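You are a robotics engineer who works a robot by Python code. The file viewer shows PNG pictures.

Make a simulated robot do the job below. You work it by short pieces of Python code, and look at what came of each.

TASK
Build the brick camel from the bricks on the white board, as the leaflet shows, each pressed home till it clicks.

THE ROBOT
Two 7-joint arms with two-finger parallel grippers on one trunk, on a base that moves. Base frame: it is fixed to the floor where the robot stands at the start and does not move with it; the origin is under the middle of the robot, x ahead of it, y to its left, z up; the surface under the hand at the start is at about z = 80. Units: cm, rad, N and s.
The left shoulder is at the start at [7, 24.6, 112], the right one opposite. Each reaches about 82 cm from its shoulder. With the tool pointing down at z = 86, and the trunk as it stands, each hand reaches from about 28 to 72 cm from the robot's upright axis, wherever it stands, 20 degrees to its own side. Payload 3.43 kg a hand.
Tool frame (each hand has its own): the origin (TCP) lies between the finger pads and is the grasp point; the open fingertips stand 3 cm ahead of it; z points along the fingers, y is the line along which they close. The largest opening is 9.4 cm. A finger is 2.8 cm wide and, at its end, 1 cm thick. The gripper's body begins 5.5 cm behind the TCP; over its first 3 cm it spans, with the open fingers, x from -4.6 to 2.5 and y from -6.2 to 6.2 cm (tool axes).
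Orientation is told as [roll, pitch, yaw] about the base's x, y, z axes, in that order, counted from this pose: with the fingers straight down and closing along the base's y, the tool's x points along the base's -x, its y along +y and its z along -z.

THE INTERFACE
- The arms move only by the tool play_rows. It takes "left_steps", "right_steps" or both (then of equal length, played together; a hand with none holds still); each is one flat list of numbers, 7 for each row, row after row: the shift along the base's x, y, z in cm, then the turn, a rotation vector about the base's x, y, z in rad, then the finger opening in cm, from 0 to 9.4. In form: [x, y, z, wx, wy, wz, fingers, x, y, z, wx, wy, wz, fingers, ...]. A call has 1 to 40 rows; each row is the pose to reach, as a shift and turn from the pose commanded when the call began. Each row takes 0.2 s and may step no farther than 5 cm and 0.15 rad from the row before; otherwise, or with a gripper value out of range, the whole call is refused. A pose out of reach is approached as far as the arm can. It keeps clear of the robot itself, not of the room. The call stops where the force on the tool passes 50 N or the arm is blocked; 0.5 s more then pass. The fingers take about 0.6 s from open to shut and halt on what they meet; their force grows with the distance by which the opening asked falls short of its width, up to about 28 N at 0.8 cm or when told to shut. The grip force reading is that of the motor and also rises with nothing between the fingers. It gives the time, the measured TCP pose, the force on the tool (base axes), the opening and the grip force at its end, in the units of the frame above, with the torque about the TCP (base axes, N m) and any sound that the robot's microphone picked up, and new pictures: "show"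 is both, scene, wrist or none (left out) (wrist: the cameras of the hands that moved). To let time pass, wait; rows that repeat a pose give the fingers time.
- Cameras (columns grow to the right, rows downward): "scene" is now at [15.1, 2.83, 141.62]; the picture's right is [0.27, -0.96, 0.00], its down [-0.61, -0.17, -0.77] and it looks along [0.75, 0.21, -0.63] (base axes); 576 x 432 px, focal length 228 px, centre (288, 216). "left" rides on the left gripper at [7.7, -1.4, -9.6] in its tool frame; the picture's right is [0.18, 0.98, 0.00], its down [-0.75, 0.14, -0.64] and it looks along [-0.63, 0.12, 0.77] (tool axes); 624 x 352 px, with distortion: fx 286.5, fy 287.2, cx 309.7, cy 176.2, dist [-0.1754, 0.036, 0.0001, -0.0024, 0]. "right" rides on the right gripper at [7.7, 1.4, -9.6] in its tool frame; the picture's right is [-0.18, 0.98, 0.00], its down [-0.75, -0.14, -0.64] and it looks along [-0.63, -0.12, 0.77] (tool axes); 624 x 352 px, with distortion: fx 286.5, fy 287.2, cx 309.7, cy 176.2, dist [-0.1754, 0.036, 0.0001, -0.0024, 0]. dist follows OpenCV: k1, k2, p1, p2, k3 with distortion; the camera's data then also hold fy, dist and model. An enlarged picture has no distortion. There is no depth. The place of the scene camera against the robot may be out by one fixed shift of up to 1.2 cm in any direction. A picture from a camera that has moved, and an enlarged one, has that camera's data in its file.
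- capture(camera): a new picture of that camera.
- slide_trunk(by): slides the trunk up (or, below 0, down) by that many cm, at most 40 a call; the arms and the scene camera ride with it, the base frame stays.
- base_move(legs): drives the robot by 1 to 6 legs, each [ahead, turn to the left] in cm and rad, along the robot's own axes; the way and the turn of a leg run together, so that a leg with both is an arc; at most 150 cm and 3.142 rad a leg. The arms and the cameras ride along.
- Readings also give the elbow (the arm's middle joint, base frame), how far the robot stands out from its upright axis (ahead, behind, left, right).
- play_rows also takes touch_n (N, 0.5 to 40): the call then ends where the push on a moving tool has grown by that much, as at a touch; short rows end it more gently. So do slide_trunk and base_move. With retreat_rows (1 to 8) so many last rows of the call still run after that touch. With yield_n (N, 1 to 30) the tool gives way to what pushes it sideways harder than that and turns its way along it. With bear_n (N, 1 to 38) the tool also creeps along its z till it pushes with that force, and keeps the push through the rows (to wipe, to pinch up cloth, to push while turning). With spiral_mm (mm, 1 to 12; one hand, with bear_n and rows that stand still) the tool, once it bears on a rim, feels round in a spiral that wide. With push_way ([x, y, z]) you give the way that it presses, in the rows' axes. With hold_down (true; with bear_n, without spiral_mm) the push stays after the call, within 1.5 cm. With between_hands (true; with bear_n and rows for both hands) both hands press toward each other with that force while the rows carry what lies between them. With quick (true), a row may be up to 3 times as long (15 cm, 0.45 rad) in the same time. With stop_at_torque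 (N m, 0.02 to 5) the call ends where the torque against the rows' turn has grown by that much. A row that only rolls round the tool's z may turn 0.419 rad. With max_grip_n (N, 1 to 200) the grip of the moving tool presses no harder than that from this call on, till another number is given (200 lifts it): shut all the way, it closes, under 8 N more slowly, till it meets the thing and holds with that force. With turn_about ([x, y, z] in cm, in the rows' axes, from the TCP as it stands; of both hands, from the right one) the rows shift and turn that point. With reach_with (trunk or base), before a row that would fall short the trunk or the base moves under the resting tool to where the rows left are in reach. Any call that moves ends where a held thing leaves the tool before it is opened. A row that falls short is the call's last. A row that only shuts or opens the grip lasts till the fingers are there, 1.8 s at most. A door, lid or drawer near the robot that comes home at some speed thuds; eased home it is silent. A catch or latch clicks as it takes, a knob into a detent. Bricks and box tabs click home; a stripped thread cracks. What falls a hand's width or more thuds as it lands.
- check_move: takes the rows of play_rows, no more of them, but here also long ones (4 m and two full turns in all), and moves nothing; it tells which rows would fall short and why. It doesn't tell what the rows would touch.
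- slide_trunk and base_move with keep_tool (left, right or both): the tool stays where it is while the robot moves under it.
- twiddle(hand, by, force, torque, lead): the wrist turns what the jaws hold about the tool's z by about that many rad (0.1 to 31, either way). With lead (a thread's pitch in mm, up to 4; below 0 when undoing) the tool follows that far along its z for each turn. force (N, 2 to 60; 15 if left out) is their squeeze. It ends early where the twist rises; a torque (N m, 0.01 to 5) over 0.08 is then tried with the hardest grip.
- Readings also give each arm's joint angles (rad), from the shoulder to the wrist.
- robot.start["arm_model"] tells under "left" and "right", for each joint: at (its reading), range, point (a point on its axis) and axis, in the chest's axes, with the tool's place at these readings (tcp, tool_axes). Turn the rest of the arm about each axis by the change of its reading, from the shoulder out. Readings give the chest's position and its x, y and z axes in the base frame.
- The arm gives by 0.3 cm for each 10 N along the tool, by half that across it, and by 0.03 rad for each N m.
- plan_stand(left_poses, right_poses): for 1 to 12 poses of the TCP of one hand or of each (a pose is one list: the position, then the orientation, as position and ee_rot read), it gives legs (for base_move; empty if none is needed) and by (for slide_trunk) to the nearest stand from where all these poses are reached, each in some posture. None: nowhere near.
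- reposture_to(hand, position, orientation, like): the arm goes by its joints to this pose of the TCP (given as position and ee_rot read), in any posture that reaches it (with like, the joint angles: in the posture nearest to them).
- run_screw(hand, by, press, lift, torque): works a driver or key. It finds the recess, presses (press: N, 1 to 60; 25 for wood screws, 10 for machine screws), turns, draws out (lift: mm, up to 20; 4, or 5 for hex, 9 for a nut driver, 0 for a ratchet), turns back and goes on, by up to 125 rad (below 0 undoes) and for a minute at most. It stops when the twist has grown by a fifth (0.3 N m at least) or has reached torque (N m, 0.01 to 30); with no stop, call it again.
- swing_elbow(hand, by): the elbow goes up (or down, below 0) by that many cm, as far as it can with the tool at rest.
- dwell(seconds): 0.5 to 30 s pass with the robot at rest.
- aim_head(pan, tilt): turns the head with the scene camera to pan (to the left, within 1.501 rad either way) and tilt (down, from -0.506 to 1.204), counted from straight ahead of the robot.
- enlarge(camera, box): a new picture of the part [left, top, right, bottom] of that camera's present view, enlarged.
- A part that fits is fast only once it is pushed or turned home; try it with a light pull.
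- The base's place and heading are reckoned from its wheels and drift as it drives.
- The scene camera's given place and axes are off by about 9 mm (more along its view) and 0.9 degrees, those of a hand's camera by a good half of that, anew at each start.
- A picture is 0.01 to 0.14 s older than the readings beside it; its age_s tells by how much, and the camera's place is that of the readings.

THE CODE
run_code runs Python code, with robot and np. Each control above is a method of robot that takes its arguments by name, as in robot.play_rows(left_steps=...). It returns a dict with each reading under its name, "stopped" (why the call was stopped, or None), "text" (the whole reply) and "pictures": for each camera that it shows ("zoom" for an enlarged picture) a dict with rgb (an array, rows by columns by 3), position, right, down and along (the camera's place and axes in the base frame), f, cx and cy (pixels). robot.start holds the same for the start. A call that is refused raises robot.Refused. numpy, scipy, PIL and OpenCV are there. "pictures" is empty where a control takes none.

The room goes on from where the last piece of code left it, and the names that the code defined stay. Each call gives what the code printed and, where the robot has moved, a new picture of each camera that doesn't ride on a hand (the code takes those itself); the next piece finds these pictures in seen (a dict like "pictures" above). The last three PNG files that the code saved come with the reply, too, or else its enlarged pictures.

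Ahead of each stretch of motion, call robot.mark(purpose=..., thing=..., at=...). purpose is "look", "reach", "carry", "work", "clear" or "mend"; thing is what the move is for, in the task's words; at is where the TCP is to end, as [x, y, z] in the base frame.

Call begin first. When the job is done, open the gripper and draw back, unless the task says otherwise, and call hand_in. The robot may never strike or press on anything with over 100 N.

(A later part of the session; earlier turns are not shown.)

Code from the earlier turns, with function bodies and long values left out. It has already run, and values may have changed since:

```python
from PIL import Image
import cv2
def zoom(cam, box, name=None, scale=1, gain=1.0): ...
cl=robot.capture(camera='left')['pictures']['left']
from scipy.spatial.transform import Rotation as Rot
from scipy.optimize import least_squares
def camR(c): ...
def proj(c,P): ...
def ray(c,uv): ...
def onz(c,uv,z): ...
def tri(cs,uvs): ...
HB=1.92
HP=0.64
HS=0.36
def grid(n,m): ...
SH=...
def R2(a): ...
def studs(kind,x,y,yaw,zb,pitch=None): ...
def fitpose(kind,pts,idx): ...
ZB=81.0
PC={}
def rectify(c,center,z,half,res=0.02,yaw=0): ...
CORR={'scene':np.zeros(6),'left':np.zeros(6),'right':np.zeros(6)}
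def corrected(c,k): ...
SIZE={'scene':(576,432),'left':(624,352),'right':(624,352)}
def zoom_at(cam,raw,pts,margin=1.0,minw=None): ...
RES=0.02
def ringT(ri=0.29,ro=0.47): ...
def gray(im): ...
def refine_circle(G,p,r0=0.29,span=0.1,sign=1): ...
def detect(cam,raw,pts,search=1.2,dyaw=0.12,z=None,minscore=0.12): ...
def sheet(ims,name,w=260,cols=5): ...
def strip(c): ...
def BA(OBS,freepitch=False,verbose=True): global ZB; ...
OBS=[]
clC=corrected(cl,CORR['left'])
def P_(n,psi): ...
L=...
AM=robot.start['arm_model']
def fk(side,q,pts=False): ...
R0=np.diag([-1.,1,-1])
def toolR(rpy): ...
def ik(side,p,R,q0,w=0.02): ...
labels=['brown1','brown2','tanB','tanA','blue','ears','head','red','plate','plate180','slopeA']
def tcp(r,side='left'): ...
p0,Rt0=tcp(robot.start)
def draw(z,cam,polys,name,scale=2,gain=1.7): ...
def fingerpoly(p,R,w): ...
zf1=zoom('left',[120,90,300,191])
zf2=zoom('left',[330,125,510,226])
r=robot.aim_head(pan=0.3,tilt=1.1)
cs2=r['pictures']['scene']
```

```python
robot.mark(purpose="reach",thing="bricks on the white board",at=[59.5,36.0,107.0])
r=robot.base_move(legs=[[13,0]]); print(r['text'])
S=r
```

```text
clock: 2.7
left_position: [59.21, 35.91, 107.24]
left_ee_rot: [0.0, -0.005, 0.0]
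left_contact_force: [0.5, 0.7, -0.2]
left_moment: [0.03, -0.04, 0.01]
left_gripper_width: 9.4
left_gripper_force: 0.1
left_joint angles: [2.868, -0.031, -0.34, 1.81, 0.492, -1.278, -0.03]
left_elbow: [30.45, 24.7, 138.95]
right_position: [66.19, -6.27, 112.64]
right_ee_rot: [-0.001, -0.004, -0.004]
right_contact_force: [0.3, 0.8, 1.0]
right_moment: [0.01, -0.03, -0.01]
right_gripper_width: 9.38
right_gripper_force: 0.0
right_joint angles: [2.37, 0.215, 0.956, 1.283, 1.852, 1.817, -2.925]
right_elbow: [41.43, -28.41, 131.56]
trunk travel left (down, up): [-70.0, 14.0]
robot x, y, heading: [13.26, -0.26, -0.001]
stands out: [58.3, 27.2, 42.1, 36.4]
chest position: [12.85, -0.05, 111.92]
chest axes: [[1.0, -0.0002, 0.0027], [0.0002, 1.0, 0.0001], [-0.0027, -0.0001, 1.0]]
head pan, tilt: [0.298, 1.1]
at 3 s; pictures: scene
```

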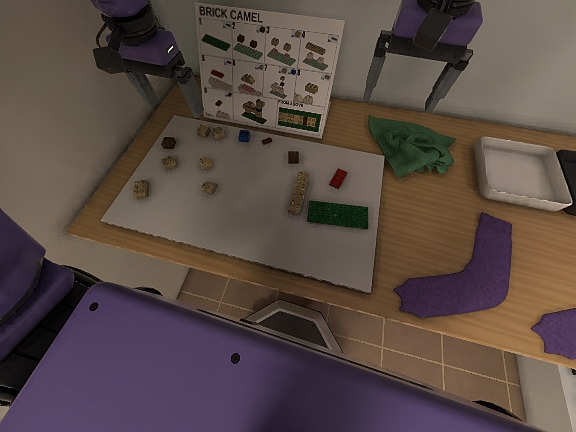

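```python
def cap(cam):
    r=robot.capture(camera=cam); return r['pictures'][cam],r
def occluded(raw,cam,pts):
    uv=proj(corrected(raw,CORR[cam]),pts); W,H=SIZE[cam]
    return not((uv[:,0]>3)&(uv[:,0]<W-3)&(uv[:,1]>3)&(uv[:,1]<H-3)).any()
def survey(cam,names,tag,search=0.7,fn=None,store=True):
    raw,r=cap(cam); V=[]; res=[]
    for n in names:
        k,x,y,a=PC[n][:4]; pts=studs(k,x,y,a,ZB)
        if occluded(raw,cam,pts): continue
        d=detect(cam,raw,pts,search=search,dyaw=0.04)
        if d is None: continue
        o,vis=d; V.append(vis)
        print(cam,n,len(o),'/',len(pts),np.round(np.median([q[2]-pts[q[0]] for q in o],0),2) if o else None)
        if len(o)>=2: res.append(dict(cam=cam,raw=strip(raw),name=n,o=o,tag=tag))
    if fn: sheet(V,fn)
    return res
c,r=cap('left'); print(r['text']); print(r.keys()); print(strip(c))
o1=survey('scene',list(PC),'v1',search=0.48,fn='a.png')
o2=survey('left',list(PC),'v1',search=0.48,fn='b.png')
o3=survey('right',list(PC),'v1',search=0.48)
Image.fromarray(np.vstack([c['rgb'],cap('right')[0]['rgb']])).save('c.png')
```

```text
taken
dict_keys(['stopped', 'text', 'taken', 'pictures'])
{'position': array([ 51.36,  34.45, 116.94]), 'right': array([-0.1832,  0.9831, -0.0004]), 'down': array([0.7513, 0.1403, 0.6448]), 'along': array([ 0.634 ,  0.1178, -0.7642]), 'f': 286.5, 'cx': 309.7, 'cy': 176.2, 'fy': 287.2, 'dist': array([-0.1754,  0.036 ,  0.0001, -0.0024,  0.    ]), 'model': 'radial', 'age_s': 0.037}
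scene plate 28 / 40 [-0.14 -0.03  0.  ]
scene body 16 / 16 [-0.14 -0.1   0.  ]
scene red 8 / 8 [-0.2  -0.06  0.  ]
scene brown1 4 / 4 [-0.19 -0.14  0.  ]
scene ears 1 / 2 [-0.2  -0.19  0.  ]
scene blue 4 / 4 [-0.18 -0.23  0.  ]
scene tanA 4 / 4 [-0.16 -0.26  0.  ]
scene tanB 4 / 4 [-0.15 -0.28  0.  ]
scene tanC 4 / 4 [-0.07 -0.28  0.  ]
scene head 6 / 6 [-0.01 -0.28  0.  ]
scene slopeA 2 / 2 [-0.07 -0.21  0.  ]
scene slopeB 2 / 2 [-0.1  -0.24  0.  ]
scene brown2 0 / 4 None
left body 11 / 16 [-0.07 -0.15  0.  ]
left red 8 / 8 [-0.08 -0.17  0.  ]
left brown1 4 / 4 [-0.04 -0.17  0.  ]
left ears 0 / 2 None
left blue 4 / 4 [ 0.   -0.17  0.  ]
left tanA 4 / 4 [ 0.02 -0.14  0.  ]
left tanB 4 / 4 [ 0.04 -0.13  0.  ]
left tanC 4 / 4 [-0.  -0.1  0. ]
left slopeB 2 / 2 [-0.02 -0.13  0.  ]
left brown2 4 / 4 [ 0.03 -0.11  0.  ]
right body 2 / 16 [ 0.03 -0.11  0.  ]
right red 8 / 8 [ 0.01 -0.13  0.  ]
right brown1 4 / 4 [ 0.04 -0.12  0.  ]
right ears 0 / 2 None
right blue 4 / 4 [ 0.06 -0.1   0.  ]
right tanA 3 / 4 [ 0.07 -0.08  0.  ]
at 3 s; pictures: a.png, b.png, c.png
```

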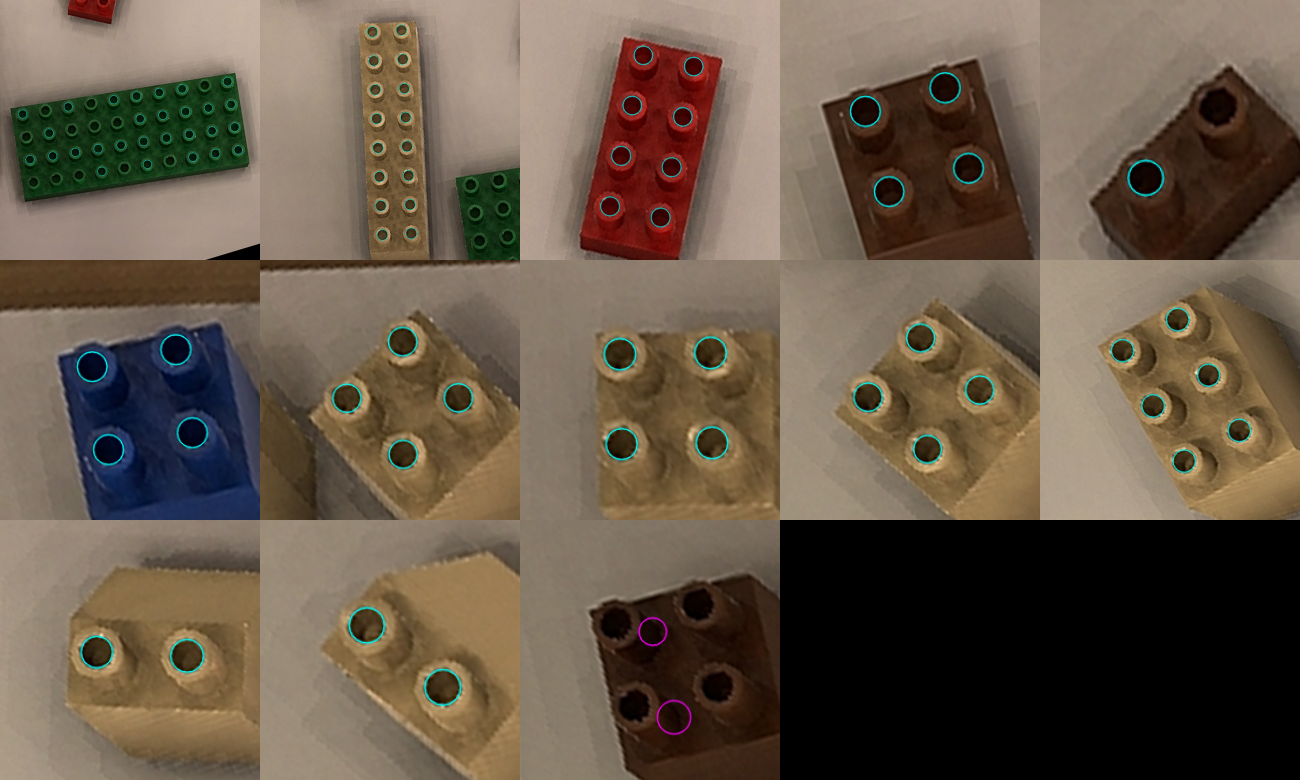

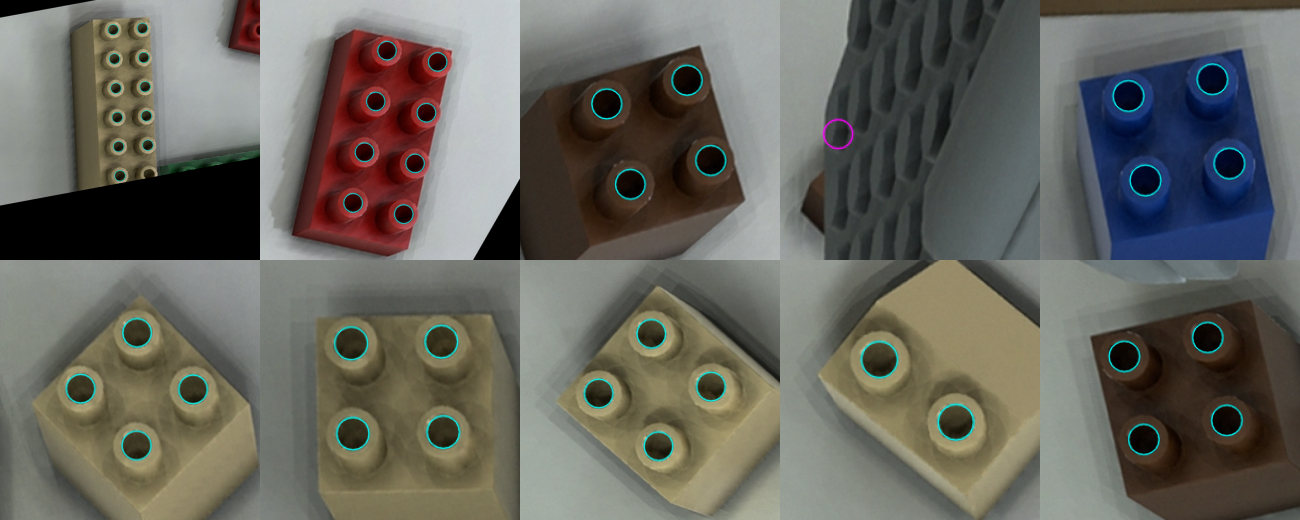

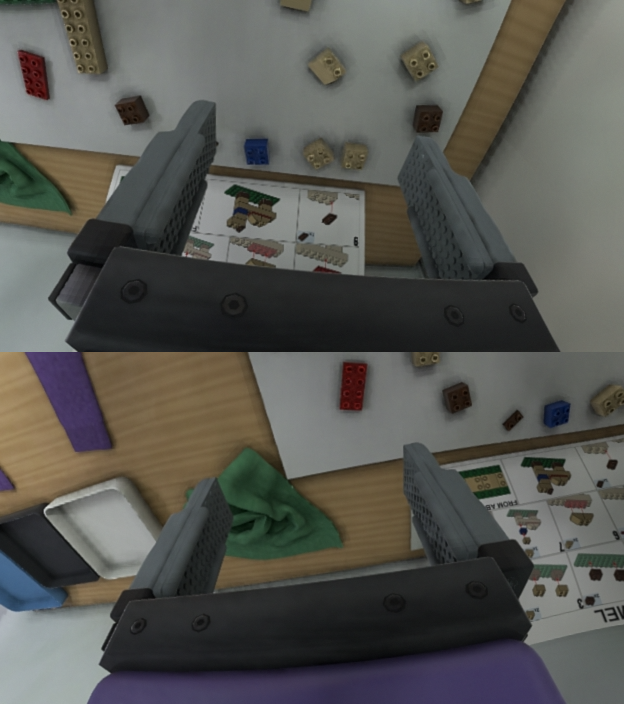

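```python
OBS+=o1+o2+o3
def BA(OBS,verbose=True,extra=None):
    global ZB,VIEW
    names=sorted({o['name'] for o in OBS}); cams=['scene','left','right']; views=sorted({(o['cam'],o['tag']) for o in OBS})
    nv=len(views); j0=22; j1=j0+3*len(names)
    x0=np.r_[np.concatenate([CORR[c] for c in cams]),ZB,0,0,0,np.concatenate([PC[n][1:4] for n in names]),np.zeros(6*nv)]
    def f(x,split=False):
        r=[]; C={}
        for o in OBS:
            key=(o['cam'],o['tag'])
            if key not in C:
                c=corrected(corrected(o['raw'],x[6*cams.index(o['cam']):][:6]),x[j1+6*views.index(key):][:6]); p=c['position']; R=camR(c)
                if o['tag']=='start':
                    Q=Rot.from_rotvec([0,0,x[21]]).as_matrix(); p=Q@p+[x[19],x[20],0]; R=R@Q.T
                C[key]=(p,R)
            p,R=C[key]; j=j0+3*names.index(o['name']); k=PC[o['name']][0]
            P=studs(k,*x[j:j+3],x[18])[[q[0] for q in o['o']]]
            q=(P-p)@R.T
            r.append(((q[:,:2]/q[:,2:]-np.array([t[1] for t in o['o']]))/0.0002).ravel())
        if split: return r
        sg=np.r_[[0.8]*3,[0.009]*3,[0.35]*3,[0.006]*3,[0.35]*3,[0.006]*3]
        e=extra(x[6:12]) if extra else []
        return np.r_[np.concatenate(r),x[:18]/sg,x[19:22]/[0.4,0.4,0.005],x[j1:]/np.tile([.06]*3+[.0015]*3,nv),e]
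    s=least_squares(f,x0,loss='soft_l1',f_scale=3,x_scale='jac',max_nfev=25); x=s.x
    sd=np.sqrt(np.diag(np.linalg.inv(s.jac.T@s.jac)))
    for i,c in enumerate(cams): CORR[c]=x[6*i:6*i+6].copy()
    ZB=x[18]; VIEW={v:x[j1+6*i:j1+6*i+6] for i,v in enumerate(views)}
    for i,n in enumerate(names): PC[n][1:4]=list(x[j0+3*i:j0+3+3*i])
    if verbose:
        for i,c in enumerate(cams): print(c,np.round(CORR[c],4),np.round(sd[6*i:6*i+6],3))
        print('ZB,base',x[18:22].round(3),sd[18:22].round(3))
        print('worst',sorted([(round(float(np.sqrt((r**2).mean())),1),o['cam'],o['tag'],o['name']) for o,r in zip(OBS,f(x,True))])[-4:])
        for v in views: print(v,VIEW[v].round(4))
BA(OBS)
for n in PC: print(n,np.round(PC[n][1:],3))

CMD={'left':[np.array([59.2,35.9,107.1]),Rot.identity(),9.4],'right':[np.array([66.2,-6.27,112.5]),Rot.identity(),9.4]}
def yawR(psi): return Rot.from_rotvec([0,0,psi])
def curve(pts,rad=4.0):
    pts=[np.array(p,float) for p in pts]; out=[pts[0]]
    for i in range(1,len(pts)-1):
        a,b,c=pts[i-1:i+2]; la=np.linalg.norm(b-a); lc=np.linalg.norm(c-b)
        if la<1e-6 or lc<1e-6: continue
        s=b+(a-b)/la*min(rad,la*(0.5 if i>1 else 0.6)); e=b+(c-b)/lc*min(rad,lc*(0.5 if i<len(pts)-2 else 0.9))
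        for t in np.linspace(0,1,12): out.append((1-t)**2*s+2*t*(1-t)*b+t*t*e)
    out.append(pts[-1]); out=np.array(out)
    return out,np.r_[0,np.cumsum(np.linalg.norm(np.diff(out,axis=0),axis=1))]
def ease(n,ramp=2.5):
    t=np.arange(n)+0.5; v=np.minimum(1,np.minimum(t,n-t)/ramp); return np.cumsum(v)/v.sum()
def plan(side,pts,rv=(0,0,0),w=None,n=None,vmax=4.0,rad=4.0,tw=(0,1),ww=(0,1)):
    p0,R_,w0=CMD[side]; C,s=curve([p0]+list(pts),rad); rv=np.array(rv,float); w=w0 if w is None else w
    for m in ([n] if n else range(2,41)):
        u=ease(m); P=np.stack([np.interp(u*s[-1],s,C[:,i]) for i in range(3)],1)-p0
        k=np.clip((u-tw[0])/(tw[1]-tw[0]),0,1); kw=np.clip((u-ww[0])/(ww[1]-ww[0]),0,1)
        rows=np.c_[P,k[:,None]*rv,w0+(w-w0)*kw]
        d=np.diff(np.vstack([np.zeros(7),rows]),axis=0)
        if np.linalg.norm(d[:,:3],axis=1).max()<=vmax and np.linalg.norm(d[:,3:6],axis=1).max()<=0.14: break
    return rows
def brief(r,side='left'):
    print('t',r['clock'],'stop',r['stopped'],'| pos',r[side+'_position'],'rot',r[side+'_ee_rot'],'F',r[side+'_contact_force'],'M',r[side+'_moment'],'w',r[side+'_gripper_width'],'gf',r[side+'_gripper_force'])
    known=('clock','left_','right_','trunk travel','robot x','stands out','chest ','head pan')
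    for l in r['text'].split('\n'):
        if not l.startswith(known): print('  >',l)
def play(left=None,right=None,**kw):
    global S
    a={}
    if left is not None: a['left_steps']=[float(v) for v in np.ravel(left)]
    if right is not None: a['right_steps']=[float(v) for v in np.ravel(right)]
    r=robot.play_rows(**a,**kw); S=r
    for side,rows in (('left',left),('right',right)):
        if rows is None: continue
        e=np.array(rows,float).reshape(-1,7)[-1]
        CMD[side]=[CMD[side][0]+e[:3],Rot.from_rotvec(e[3:6])*CMD[side][1],e[6]]
        if r['stopped'] or 'bear_n' in kw: CMD[side][0]=np.array(r[side+'_position'],float)
    brief(r); return r
def check(left=None,right=None):
    a={}
    if left is not None: a['left_steps']=[float(v) for v in np.ravel(left)]
    if right is not None: a['right_steps']=[float(v) for v in np.ravel(right)]
    print(robot.check_move(**a)['text'])
k,x,y,a=PC['brown2']
tgt=[x,y,ZB+8.5]
Lr=plan('left',[[x,y,ZB+13],tgt],[0,0,a],5.0)
Rr=plan('right',[[58,-30,110]],n=len(Lr))
print(len(Lr)); check(Lr,Rr)
```

```text
scene [ 0.6479 -0.1108  1.2617 -0.0107 -0.0024  0.0079] [0.263 0.184 0.191 0.001 0.002 0.003]
left [-0.1634 -0.7993  0.2581  0.0099  0.007   0.0058] [0.244 0.196 0.195 0.001 0.002 0.003]
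right [ 0.0167 -0.1617 -0.8902  0.0059 -0.0018  0.0003] [0.23  0.193 0.208 0.001 0.002 0.003]
ZB,base [81.903 -0.01  -0.081 -0.001] [0.196 0.06  0.074 0.001]
worst [(0.5, 'right', 'start', 'body'), (0.5, 'scene', 'start', 'blue'), (0.5, 'scene', 'start', 'tanB'), (0.6, 'right', 'v1', 'body')]
('left', 'start') [-0.0007 -0.0374 -0.0344 -0.0005  0.0001  0.0007]
('left', 'v1') [-0.0042  0.0181  0.0425  0.0011  0.0003 -0.0004]
('right', 'start') [-0.0008  0.0328 -0.0152  0.0006 -0.0001  0.0002]
('right', 'v1') [ 0.0013 -0.0379 -0.0048 -0.0003 -0.     -0.0002]
('scene', 'start') [-0.002   0.0114  0.0589 -0.0001 -0.0002  0.0004]
('scene', 'v1') [ 0.0055 -0.0121 -0.0518 -0.0001  0.0001 -0.0002]
plate [56.062 -2.788 -1.414]
body [59.43   8.969  0.048]
red [67.689 -0.665 -0.218]
brown1 [70.951 13.937  0.287]
ears [75.609 24.08   0.778]
blue [74.925 31.467  0.199]
tanA [73.746 40.061  0.782]
tanB [73.247 45.126  0.019]
tanC [58.296 49.166  0.848]
head [47.739 51.901  0.509]
slopeA [54.051 33.798 -0.041]
slopeB [61.453 38.517 -0.685]
brown2 [65.37  53.358  0.227]
9
right hand would fall short: row 7, 8, 9 (row 7: joint 7 at its end (1 is at the shoulder); short by 3.5 cm and 0.0 rad; another posture of the arm reaches the last pose; with reach_with the robot looks for a place from which the rows are in reach)
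at 3 s; pictures: scene
```

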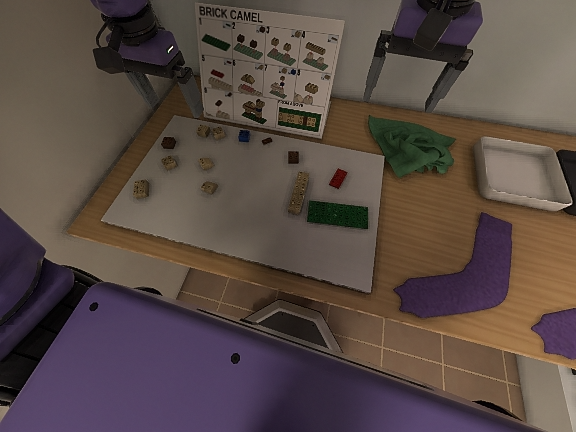

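```python
for a_ in (-0.6,0.6):
    Rr=plan('right',[[58,-32,110]],[0,0,a_],n=len(Lr)); print(a_); check(Lr,Rr)
```

```text
-0.6
every row is in reach
0.6
right hand would fall short: row 3, 4, 5, 6, 7, 8, 9 (row 3: joint 7 at its end (1 is at the shoulder); short by 1.9 cm and 0.052 rad; another posture of the arm reaches the last pose; with reach_with the robot looks for a place from which the rows are in reach)
at 3 s; pictures: scene
```

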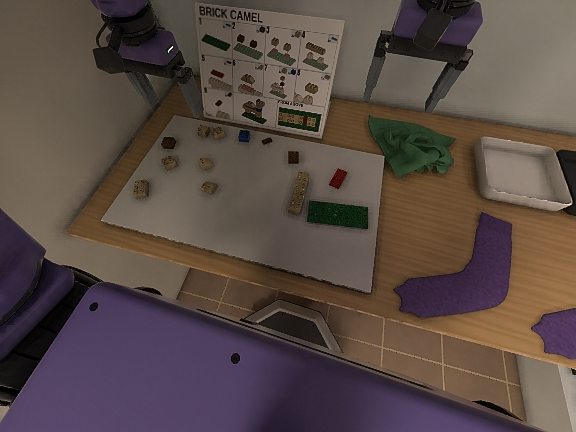

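```python
Rr=plan('right',[[58,-32,110]],[0,0,-0.6],n=len(Lr))
robot.mark(purpose="reach",thing="brown 2x2 brick",at=[float(x),float(y),float(ZB+3.65)])
r=play(Lr,Rr); print(r['text']); print(CMD['left'][0])
c,_=cap('left'); print(strip(c)); p,Rt=tcp(r); print('cam in tool',(c['position']-p)@Rt)
Image.fromarray(c['rgb']).resize((1248,704)).save('b.png')
o=survey('left',['brown2','tanA','tanB','tanC','blue','slopeB','ears'],'h1',search=0.48,fn='a.png')
zf3=zoom('left',[200,100,440,235],'c.png',2,1.7)
```

```text
t 5.3 stop None | pos [65.76, 53.46, 90.47] rot [0.0, 0.0, 0.226] F [0.3, -0.4, 0.2] M [0.02, 0.01, 0.02] w 5.05 gf 0.0
  > left joints allow a turn about the tool's z of: [3.491, -3.316]
  > right joints allow a turn about the tool's z of: [5.585, -0.349]
clock: 5.3
left_position: [65.76, 53.46, 90.47]
left_ee_rot: [0.0, 0.0, 0.226]
left_contact_force: [0.3, -0.4, 0.2]
left_moment: [0.02, 0.01, 0.02]
left_gripper_width: 5.05
left_gripper_force: 0.0
left_joint angles: [2.257, 0.379, -0.435, 1.262, 0.442, -1.108, -0.115]
left_elbow: [42.15, 36.42, 126.54]
right_position: [58.45, -31.86, 109.99]
right_ee_rot: [0.002, -0.003, -0.601]
right_contact_force: [0.1, -0.4, -0.7]
right_moment: [0.0, -0.01, 0.0]
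right_gripper_width: 9.38
right_gripper_force: 0.1
right_joint angles: [2.773, 0.972, 0.604, 1.848, 1.538, 1.894, -2.585]
right_elbow: [28.76, -47.78, 127.54]
left joints allow a turn about the tool's z of: [3.491, -3.316]
right joints allow a turn about the tool's z of: [5.585, -0.349]
trunk travel left (down, up): [-70.0, 14.0]
robot x, y, heading: [13.26, -0.26, -0.001]
stands out: [57.8, 27.2, 59.1, 55.5]
chest position: [13.07, 0.03, 111.88]
chest axes: [[1.0, -0.0002, -0.0002], [0.0002, 1.0, 0.0001], [0.0002, -0.0001, 1.0]]
head pan, tilt: [0.298, 1.098]
[65.36955337 53.35750527 90.40305124]
{'position': array([ 58.4 ,  50.29, 100.16]), 'right': array([-0.3984,  0.9172, -0.0005]), 'down': array([0.7028, 0.3056, 0.6425]), 'along': array([ 0.5893,  0.2556, -0.7663]), 'f': 286.5, 'cx': 309.7, 'cy': 176.2, 'fy': 287.2, 'dist': array([-0.1754,  0.036 ,  0.0001, -0.0024,  0.    ]), 'model': 'radial', 'age_s': 0.05}
cam in tool [ 7.88317589 -1.44015204 -9.69      ]
left brown2 0 / 4 None
left tanA 3 / 4 [ 0.05 -0.21  0.  ]
left tanB 4 / 4 [ 0.06 -0.2   0.  ]
at 5 s; pictures: scene, b.png, a.png, c.png
```

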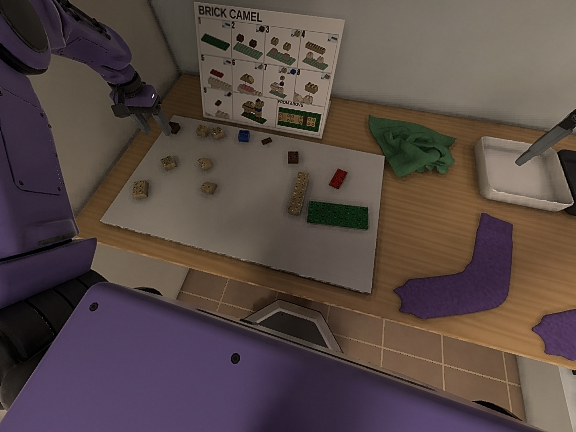

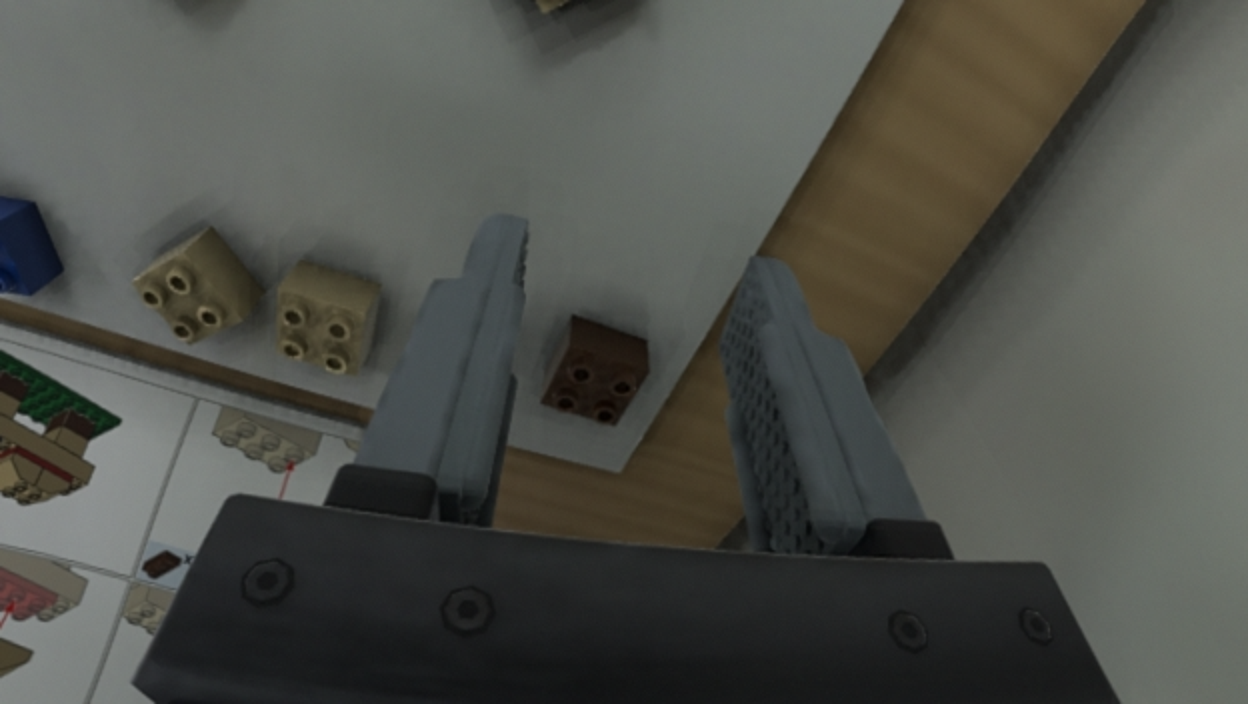

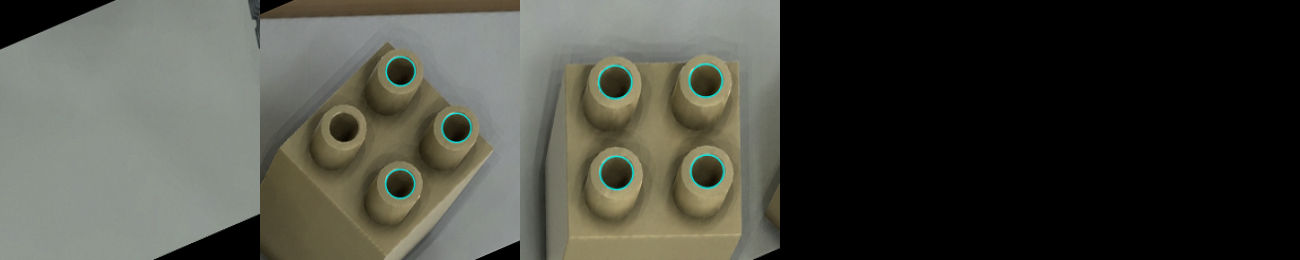

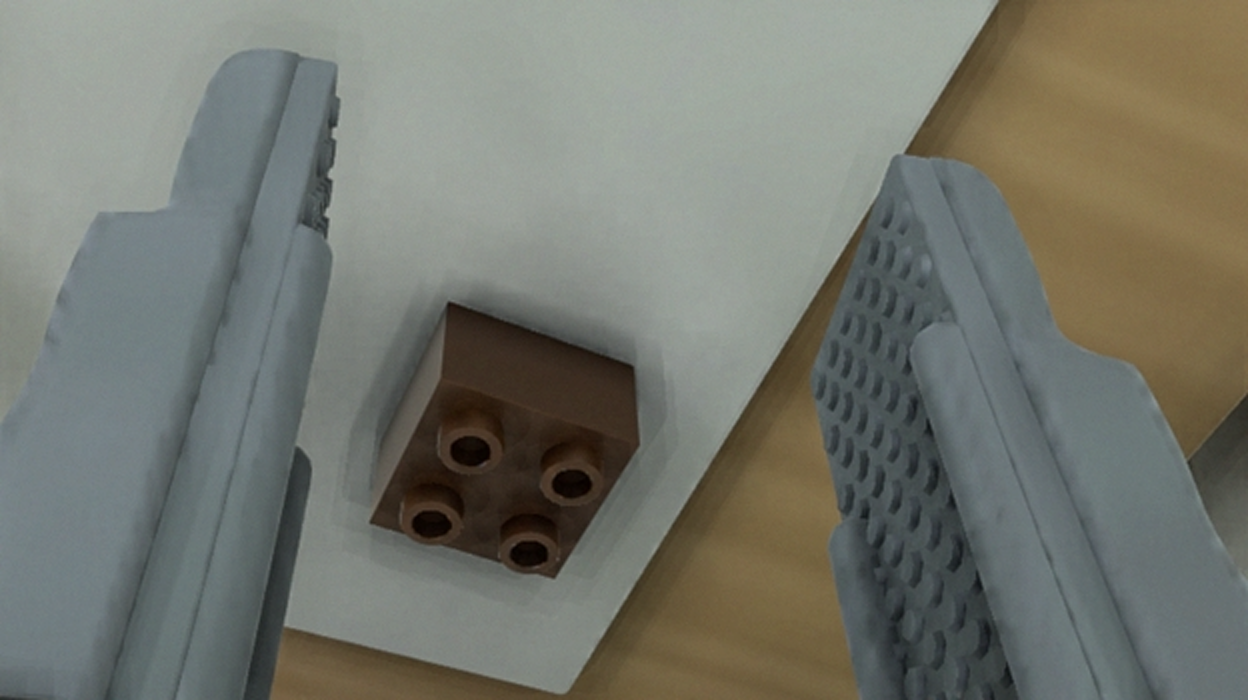

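```python
def ringS(G,ri=0.29,ro=0.46):
    n=int(0.5/RES); u=np.arange(-n,n+1)*RES; X,Y=np.meshgrid(u,u); r=np.hypot(X,Y); th=np.arctan2(Y,X)
    Ss=[]
    for j in range(8):
        m=(np.floor((th+np.pi)/(2*np.pi)*8)%8==j); a=m&(r<ri-0.02)&(r>0.1); b=m&(r>=ri+0.02)&(r<ro)
        Ss.append(cv2.filter2D(G,-1,(b/b.sum()-a/a.sum()).astype(np.float32)))
    return np.sort(np.array(Ss),0)[:4].mean(0)
import inspect
def detect(cam,raw,pts,search=1.2,dyaw=0.12,z=None,minscore=0.08,scales=(1,)):
    if z is None: z=zoom_at(cam,raw,pts,margin=0.7+search*0.8)
    if z is None: return None
    c=corrected(z,CORR[cam]); ctr=pts.mean(0)
    half=np.abs(pts[:,:2]-ctr[:2]).max()+search+1.0
    im=rectify(c,ctr,ctr[2],half,RES); n=im.shape[0]; mid=(n-1)/2
    G=gray(im); valid=cv2.erode((im.max(2)>0).astype(np.uint8),np.ones((41,41)))>0
    S_=(ringS(G)*valid).astype(np.float32)
    loc=np.stack([-(pts[:,1]-ctr[1]),-(pts[:,0]-ctr[0])],1)/RES
    Sm=np.clip(cv2.dilate(S_,np.ones((5,5))),0,0.6); k=int(search/RES); best=(-1,)
    for sc in scales:
      for a in np.arange(-dyaw,dyaw+1e-6,0.02):
        q=np.round(sc*loc@R2(a).T+mid).astype(int); acc=0
        for x,y in q: acc=acc+Sm[np.clip(np.arange(y-k,y+k+1),0,n-1)][:,np.clip(np.arange(x-k,x+k+1),0,n-1)]
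        j=np.unravel_index(acc.argmax(),acc.shape)
        if acc[j]>best[0]: best=(acc[j],q+[j[1]-k,j[0]-k])
    out=[]; vis=np.clip(im*1.7,0,255).astype(np.uint8)
    for i,(x,y) in enumerate(best[1]):
        if not(8<x<n-9 and 8<y<n-9): continue
        w=S_[y-8:y+9,x-8:x+9]; j=np.unravel_index(w.argmax(),w.shape)
        if w[j]<minscore: continue
        p,r,e=refine_circle(G,[x+j[1]-8,y+j[0]-8])
        ok=0.25<r<0.33 and e<0.02
        cv2.circle(vis,(int(p[0]*16),int(p[1]*16)),int(max(r,0.01)/RES*16),(0,255,255) if ok else (255,0,255),1,cv2.LINE_AA,4)
        if ok:
            P=np.array([ctr[0]-(p[1]-mid)*RES,ctr[1]-(p[0]-mid)*RES,ctr[2]])
            q=(P-c['position'])@camR(c).T
            out.append((i,q[:2]/q[2],P,r,w[j]))
    return out,vis
pts=onz(corrected(zf3,CORR['left']),np.array([[469,450],[572,483],[431,522],[529,551]])/2,ZB+HB+HS); print(pts)
PC['brown2_old']=list(PC['brown2'])
for o_ in OBS:
    if o_['name']=='brown2': o_['name']='brown2_old'
PC['brown2']=['22']+fitpose('22',pts,[0,1,2,3]); print(PC['brown2'])
live=[n for n in PC if not n.endswith('_old')]
oa=survey('left',['brown2','tanA','tanB','blue'],'h1',search=0.48,fn='a.png')
ob=survey('scene',live,'h1',search=0.48,fn='b.png')
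# fingertip corners against the camera
def incam(z,uv): return np.array([(uv[0]/2-z['cx'])/z['f'],(uv[1]/2-z['cy'])/z['f']])
RCT=camR(cl)@Rt0; u_,s_,vt=np.linalg.svd((RCT+camR(c)@Rt)/2); RCT=u_@vt; print(RCT.round(4))
PCT=np.array([7.75,-1.42,-9.68])
NOM=dict(position=PCT,right=RCT[0],down=RCT[1],along=RCT[2])
FO=[(incam(zf1,(700,121)),1,-1,9.4),(incam(zf1,(712,446)),-1,-1,9.4),(incam(zf2,(556,99)),1,1,9.4),(incam(zf2,(424,372)),-1,1,9.4),
    (incam(zf3,(335,62)),1,-1,5.05),(incam(zf3,(895,155)),1,1,5.05),(incam(zf3,(811,384)),-1,1,5.05)]
def ff(x):
    k=np.r_[x[:3],CORR['left'][3:]]; cc=corrected(NOM,k); r=[]
    for uv,sx,sy,w in FO:
        q=(np.array([sx*x[4],sy*(w/2+x[3]),2.97])-cc['position'])@camR(cc).T; r+=list(q[:2]/q[2]-uv)
    return np.array(r)/0.002
s=least_squares(ff,[0,0,0,0.1,1.35]); print(s.x.round(3),s.fun.round(1),np.sqrt(np.diag(np.linalg.inv(s.jac.T@s.jac))).round(3))
print(corrected(NOM,np.r_[s.x[:3],0,0,0])['position'],corrected(NOM,CORR['left'])['position'])
```

```text
[[70.97031022 54.21599027 84.18305124]
 [70.98348205 55.84363157 84.18305124]
 [72.54799344 54.20997358 84.18305124]
 [72.5456617  55.80750279 84.18305124]]
['22', np.float64(71.76186185195849), np.float64(55.01927455210566), np.float64(-0.008324278865497142)]
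left brown2 4 / 4 [0.04 0.02 0.  ]
left tanA 4 / 4 [ 0.05 -0.21  0.  ]
left tanB 4 / 4 [ 0.05 -0.2   0.  ]
scene plate 30 / 40 [-0.01  0.03  0.  ]
scene body 16 / 16 [-0.01  0.02  0.  ]
scene red 8 / 8 [-0.02  0.02  0.  ]
scene brown1 3 / 4 [-0.02  0.01  0.  ]
scene ears 0 / 2 None
scene blue 4 / 4 [-0.01  0.    0.  ]
scene tanA 4 / 4 [-0.02  0.    0.  ]
scene tanB 4 / 4 [-0.02 -0.    0.  ]
scene tanC 4 / 4 [-0.01 -0.    0.  ]
scene head 6 / 6 [ 0.01 -0.    0.  ]
scene slopeA 2 / 2 [0.   0.01 0.  ]
scene slopeB 2 / 2 [-0.01  0.    0.  ]
scene brown2 1 / 4 [-0.03  0.18  0.  ]
[[ 0.1829  0.9831  0.0008]
 [-0.7541  0.1408 -0.6415]
 [-0.6308  0.1167  0.7672]]
[-0.396 -0.368  0.977  0.099  1.384] [ 0.2  0.3 -0.4  0.8  0.5  0.1 -0.5 -0.2 -0.   0.1  0.4 -0.1 -0.3 -1. ] [0.01  0.02  0.134 0.039 0.018]
[ 7.33922909 -1.74764284 -8.69473266] [ 8.16010588 -1.66309802 -8.96943946]
at 5 s; pictures: a.png, b.png
```

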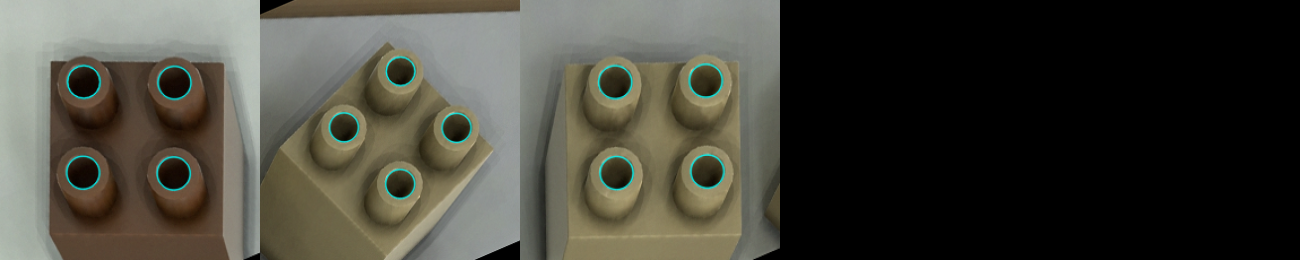

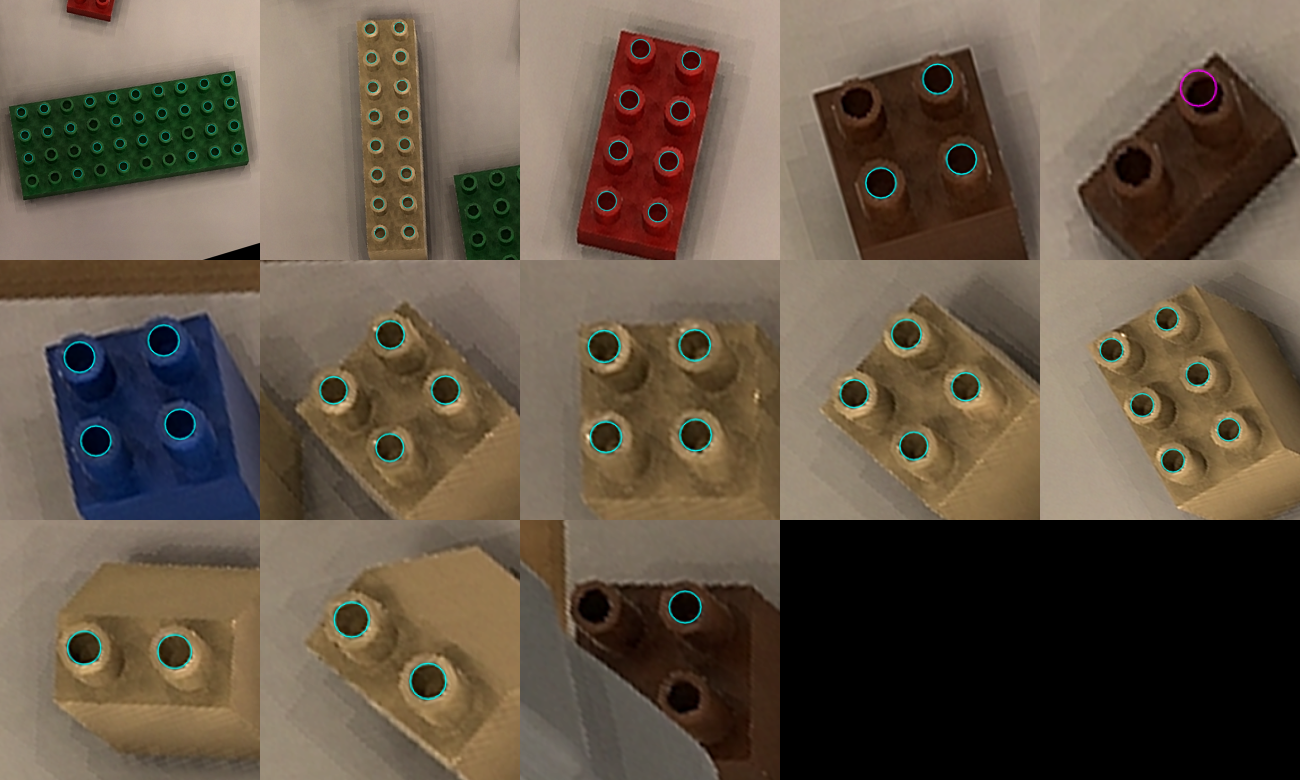

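```python
OBS+=oa+[o_ for o_ in ob if o_['name'] in('plate','body','tanB','head','blue')]
def fing(k):
    cc=corrected(NOM,k)
    best=None
    def g(d,h):
        r=[]
        for uv,sx,sy,w in FO:
            q=(np.array([sx*h,sy*(w/2+d),2.97])-cc['position'])@camR(cc).T; r+=list(q[:2]/q[2]-uv)
        return np.array(r)/0.003
    r0=g(0.1,1.38); J=np.stack([g(0.11,1.38)-r0,g(0.1,1.39)-r0],1)/0.01
    A=np.vstack([J,np.diag([1/0.08,1/0.03])]); b=np.r_[r0,0,0]
    return b-A@np.linalg.lstsq(A,b,rcond=None)[0]
BA(OBS,extra=fing)
print(corrected(NOM,CORR['left'])['position'],fing(CORR['left']).round(1))
for n in live: print(n,np.round(PC[n][1:],3))
CMD['left'][0]=np.array([65.68,53.43,90.45])
k,x,y,a=PC['brown2']
Lr=plan('left',[[x,y,ZB+8],[x,y,ZB+3.65]],[0,0,a-0.227],5.0,tw=(0,0.6)); print(Lr.round(2)); check(Lr)
```

```text
scene [ 0.8404 -0.5121  1.563  -0.0107 -0.0008  0.0101] [0.105 0.074 0.129 0.001 0.001 0.002]
left [-0.3773 -0.3371  0.719   0.01    0.0053  0.0074] [0.027 0.027 0.12  0.001 0.002 0.002]
right [ 0.0031  0.2288 -0.5052  0.0059 -0.0036  0.0023] [0.066 0.097 0.135 0.001 0.002 0.002]
ZB,base [81.86  -0.02  -0.035 -0.001] [0.106 0.056 0.063 0.001]
worst [(0.5, 'right', 'start', 'body'), (0.5, 'scene', 'start', 'blue'), (0.5, 'scene', 'start', 'tanB'), (0.6, 'right', 'v1', 'body')]
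('left', 'h1') [ 0.0041 -0.0163  0.0139  0.0005  0.0001 -0.0004]
('left', 'start') [-0.0029 -0.0492 -0.0619 -0.0006  0.0001  0.0012]
('left', 'v1') [-0.0043  0.0021  0.0152  0.001   0.0002  0.0002]
('right', 'start') [ 0.0006  0.0433 -0.0087  0.0006 -0.0001  0.0002]
('right', 'v1') [-0.0006 -0.0363 -0.0047 -0.0003 -0.0001 -0.0001]
('scene', 'h1') [ 0.0115 -0.0366 -0.0605  0.0001 -0.0002  0.0002]
('scene', 'start') [-0.0062  0.095   0.2003 -0.0003  0.0004 -0.0001]
('scene', 'v1') [-0.0008 -0.0533 -0.075  -0.0001 -0.0002  0.0002]
[ 7.48170492 -1.7544945  -8.91250677] [ 0.5  0.7  0.2  0.7 -0.3 -0.1 -0.7 -0.4 -0.7  0.3  0.5  0.   0.3 -0.7  0.8  0.8]
plate [56.604 -2.9   -1.417]
body [60.005  8.848  0.045]
red [68.236 -0.811 -0.22 ]
brown1 [71.541 13.782  0.284]
ears [76.228 23.911  0.775]
blue [75.565 31.3    0.196]
tanA [74.411 39.897  0.779]
tanB [73.926 44.964  0.015]
tanC [58.988 49.047  0.845]
head [48.439 51.812  0.506]
slopeA [54.698 33.692 -0.044]
slopeB [62.114 38.389 -0.688]
brown2 [72.443 55.053 -0.01 ]
[[ 0.74  0.18 -0.06  0.    0.   -0.03  5.  ]
 [ 2.97  0.71 -0.26  0.    0.   -0.12  5.  ]
 [ 6.15  1.48 -1.98  0.    0.   -0.24  5.  ]
 [ 6.75  1.62 -4.17  0.    0.   -0.24  5.  ]
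 [ 6.76  1.62 -4.94  0.    0.   -0.24  5.  ]]
every row is in reach
at 5 s; pictures: scene
```

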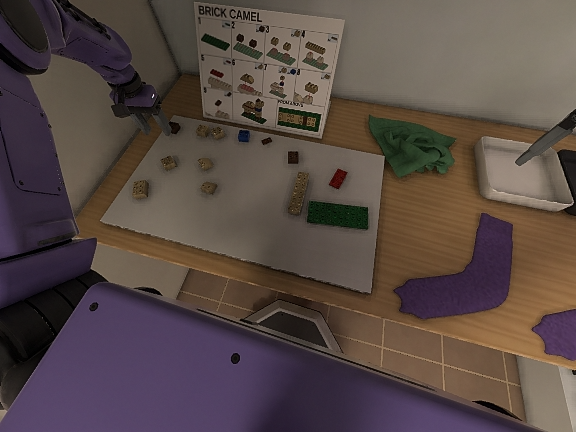

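```python
ZB-=0.05; HS=0.41
def wire(kind,x,y,yaw,zb):
    _,h,n,m=SH[kind]; a=n*0.8-0.01; b=m*0.8-0.01
    sq=np.array([[a,b],[a,-b],[-a,-b],[-a,b],[a,b]])@R2(yaw).T+[x,y]
    out=[np.c_[sq,np.full(5,zb)],np.c_[sq,np.full(5,zb+h)]]+[np.array([[*s,zb],[*s,zb+h]]) for s in sq[:4]]
    th=np.linspace(0,2*np.pi,25)
    for s in studs(kind,x,y,yaw,zb): out.append(s+0.47*np.c_[np.cos(th),np.sin(th),0*th])
    return out
Lr=plan('left',[[x,y,ZB+8],[x,y,ZB+3.72]],[0,0,a-0.227],5.0,tw=(0,0.6),rad=2.0,vmax=2.2)
robot.mark(purpose="reach",thing="brown 2x2 brick",at=[float(x),float(y),float(ZB+3.72)])
r=play(Lr); print(CMD['left'][0])
def pnp(raw,cam,kind,o,guess,tilt=0.01,zsig=None):
    c=corrected(raw,CORR[cam]); g=np.c_[SH[kind][0]*1.6,np.full(len(SH[kind][0]),SH[kind][1]+HS)][[q[0] for q in o]]
    uv=np.array([q[1] for q in o])
    def f(v):
        P=g@(Rot.from_rotvec([v[4],v[5],0])*yawR(v[3])).as_matrix().T+v[:3]; q=(P-c['position'])@camR(c).T
        return np.r_[((q[:,:2]/q[:,2:]-uv)/0.0002).ravel(),v[4:]/tilt,(v[2]-guess[2])/(zsig or 1)]
    s=least_squares(f,np.r_[guess,0,0],loss='soft_l1',f_scale=2); return s.x,np.sqrt((s.fun[:2*len(o)]**2).mean())
def camtool(raw):
    R=camR(raw).T@RCT; return raw['position']-R@PCT,R     # tool pose as the camera's data give it
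def find(raw,kind,guess,cam='left',search=0.48,dyaw=0.04,tilt=0.003,zsig=None,sub=None,label=''):
    # guess = x,y,z of the underside,yaw
    g=np.array(guess,float)
    for it in range(2):
        pts=studs(kind,g[0],g[1],g[3],g[2]); idx=np.arange(len(pts)) if sub is None else np.array(sub)
        o,vis=detect(cam,raw,pts[idx],search=search if it==0 else 0.16,dyaw=dyaw if it==0 else 0.0)
        o=[(idx[q[0]],)+q[1:] for q in o]
        if len(o)<2: print(label,'only',len(o)); return None,o,vis
        v,e=pnp(raw,cam,kind,o,np.r_[g[:2],guess[2],g[3]],tilt,zsig); g=v[:4]
    print(label,len(o),'studs',v.round(3),'rms',round(e,2))
    return v,o,vis
def intool(raw,v):
    p,R=camtool(raw); psi=np.arctan2(-R[1,0],-R[0,0]); return np.r_[(v[:3]-p)@R,(v[3]-psi+np.pi)%(2*np.pi)-np.pi]
c,_=cap('left'); print('tool by cam',camtool(c)[0])
v,o,vis=find(c,'22',[x,y,ZB,a],label='brown2'); print('in tool',intool(c,v).round(3))
z=zoom('left',[200,80,440,215]); draw(z,'left',wire('22',v[0],v[1],v[3],v[2]),'a.png');
```

```text
t 7.5 stop None | pos [72.37, 55.0, 85.65] rot [0.001, -0.002, -0.012] F [0.4, -0.1, 0.3] M [-0.01, 0.0, 0.0] w 5.05 gf 0.0
  > left joints allow a turn about the tool's z of: [2.967, -3.316]
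[72.44267763 55.05343817 85.53024015]
tool by cam [72.51534695 54.9823678  85.64779222]
brown2 4 studs [72.57  55.066 81.885 -0.012 -0.001 -0.001] rms 0.36
in tool [-0.046  0.078  3.763 -0.001]
at 7 s; pictures: scene, a.png
```

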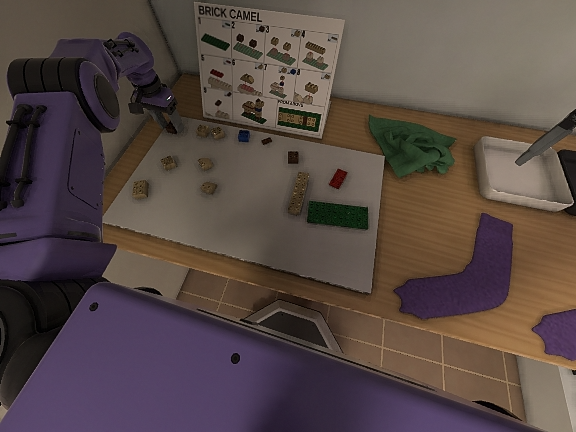

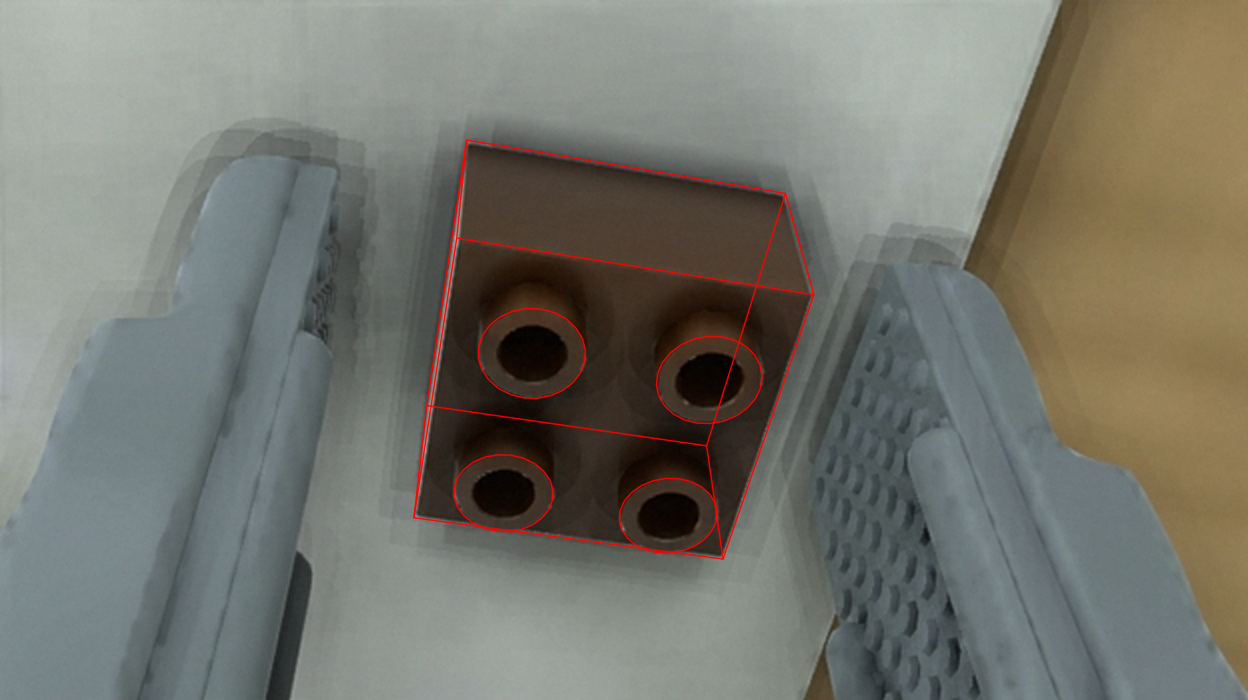

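```python
def spot(col,plate=None):
    x,y,a=(plate if plate is not None else PC['plate'][1:4]); return np.array([x,y])+R2(a)@[(col-4.5)*1.6,0]
def cur_psi(): return CMD['left'][1].as_rotvec()[2]
def grip():
    return play(np.array([[0,0,0,0,0,0,0.]]))
robot.mark(purpose="carry",thing="brown 2x2 brick",at=[*map(float,spot(1.5)),float(ZB+HP+3.75)])
r=grip()
c,_=cap('left'); v,o,vis=find(c,'22',v[:4],label='held'); print('in tool',intool(c,v).round(3))
p0=CMD['left'][0]; s=spot(1.5); zh=ZB+HP+3.75+1.8
Lr=plan('left',[[p0[0],p0[1],ZB+12],[s[0],s[1],ZB+12],[s[0],s[1],zh]],[0,0,PC['plate'][3]-cur_psi()],tw=(0.08,0.9)); print(len(Lr)); check(Lr)
```

```text
t 8.1 stop None | pos [72.37, 54.97, 85.62] rot [0.001, -0.002, -0.012] F [0.8, 0.6, -0.2] M [-0.02, 0.03, 0.0] w 3.06 gf 27.5
  > left joints allow a turn about the tool's z of: [2.967, -3.316]
held 4 studs [72.59  54.933 82.005 -0.012 -0.002 -0.003] rms 0.7
in tool [-0.072 -0.033  3.615 -0.001]
20
every row is in reach
at 8 s; pictures: scene, 181_zoom.png, 182_zoom.png
```

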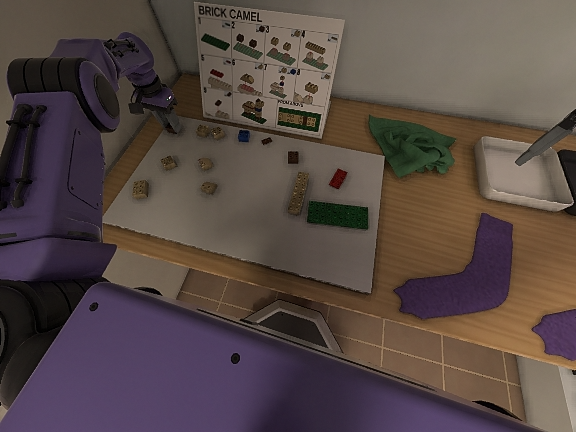

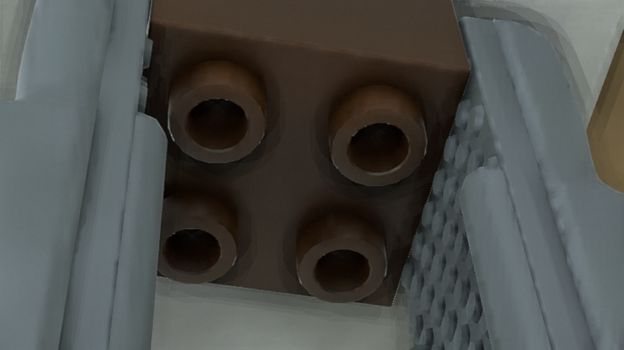

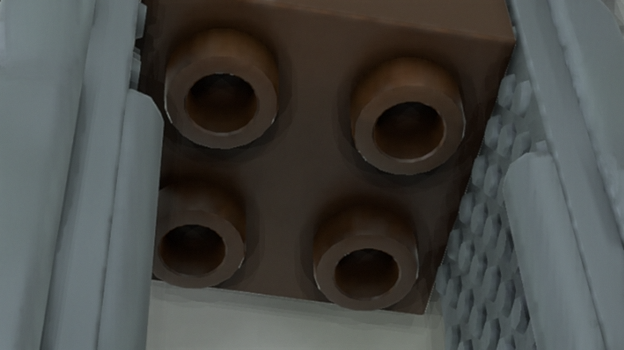

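```python
HELD=intool(c,v)
r=play(Lr); print(CMD['left'][0], r['left_joint angles'], r['left_elbow'])
def held_guess(raw,H):
    p,R=camtool(raw); psi=np.arctan2(-R[1,0],-R[0,0]); return np.r_[p+R@H[:3],psi+H[3]]
c,_=cap('left'); print('tool by cam',camtool(c)[0])
vh,oh,vis1=find(c,'22',held_guess(c,HELD),label='held',search=0.3,tilt=0.01); print('in tool',intool(c,vh).round(3))
vp,op,vis2=find(c,'plate',[*PC['plate'][1:3],ZB,PC['plate'][3]],label='plate',dyaw=0.02)
z=zoom('left',[130,0,500,209]); draw(z,'left',wire('22',vh[0],vh[1],vh[3],vh[2])+wire('plate',vp[0],vp[1],vp[3],vp[2]),'a.png')
sheet([vis1,vis2],'b.png',600,2)
```

```text
t 12.5 stop None | pos [55.81, 1.85, 88.01] rot [0.0, -0.002, -1.417] F [-0.2, -0.6, 0.2] M [0.01, -0.03, -0.02] w 3.06 gf 28.3
  > left joints allow a turn about the tool's z of: [3.491, -0.175]
[55.86809074  1.84293299 88.00024015] [2.478, -0.232, 0.524, 1.843, -0.07, -0.731, -0.468] [39.34, 16.36, 132.38]
tool by cam [55.6242371   1.76048533 87.99059224]
held 4 studs [55.615  1.634 84.336 -1.418 -0.009  0.004] rms 0.45
in tool [-0.124 -0.035  3.655 -0.003]
plate 20 studs [56.697 -2.774 81.762 -1.414 -0.    -0.001] rms 2.31
at 13 s; pictures: scene, a.png, b.png
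```

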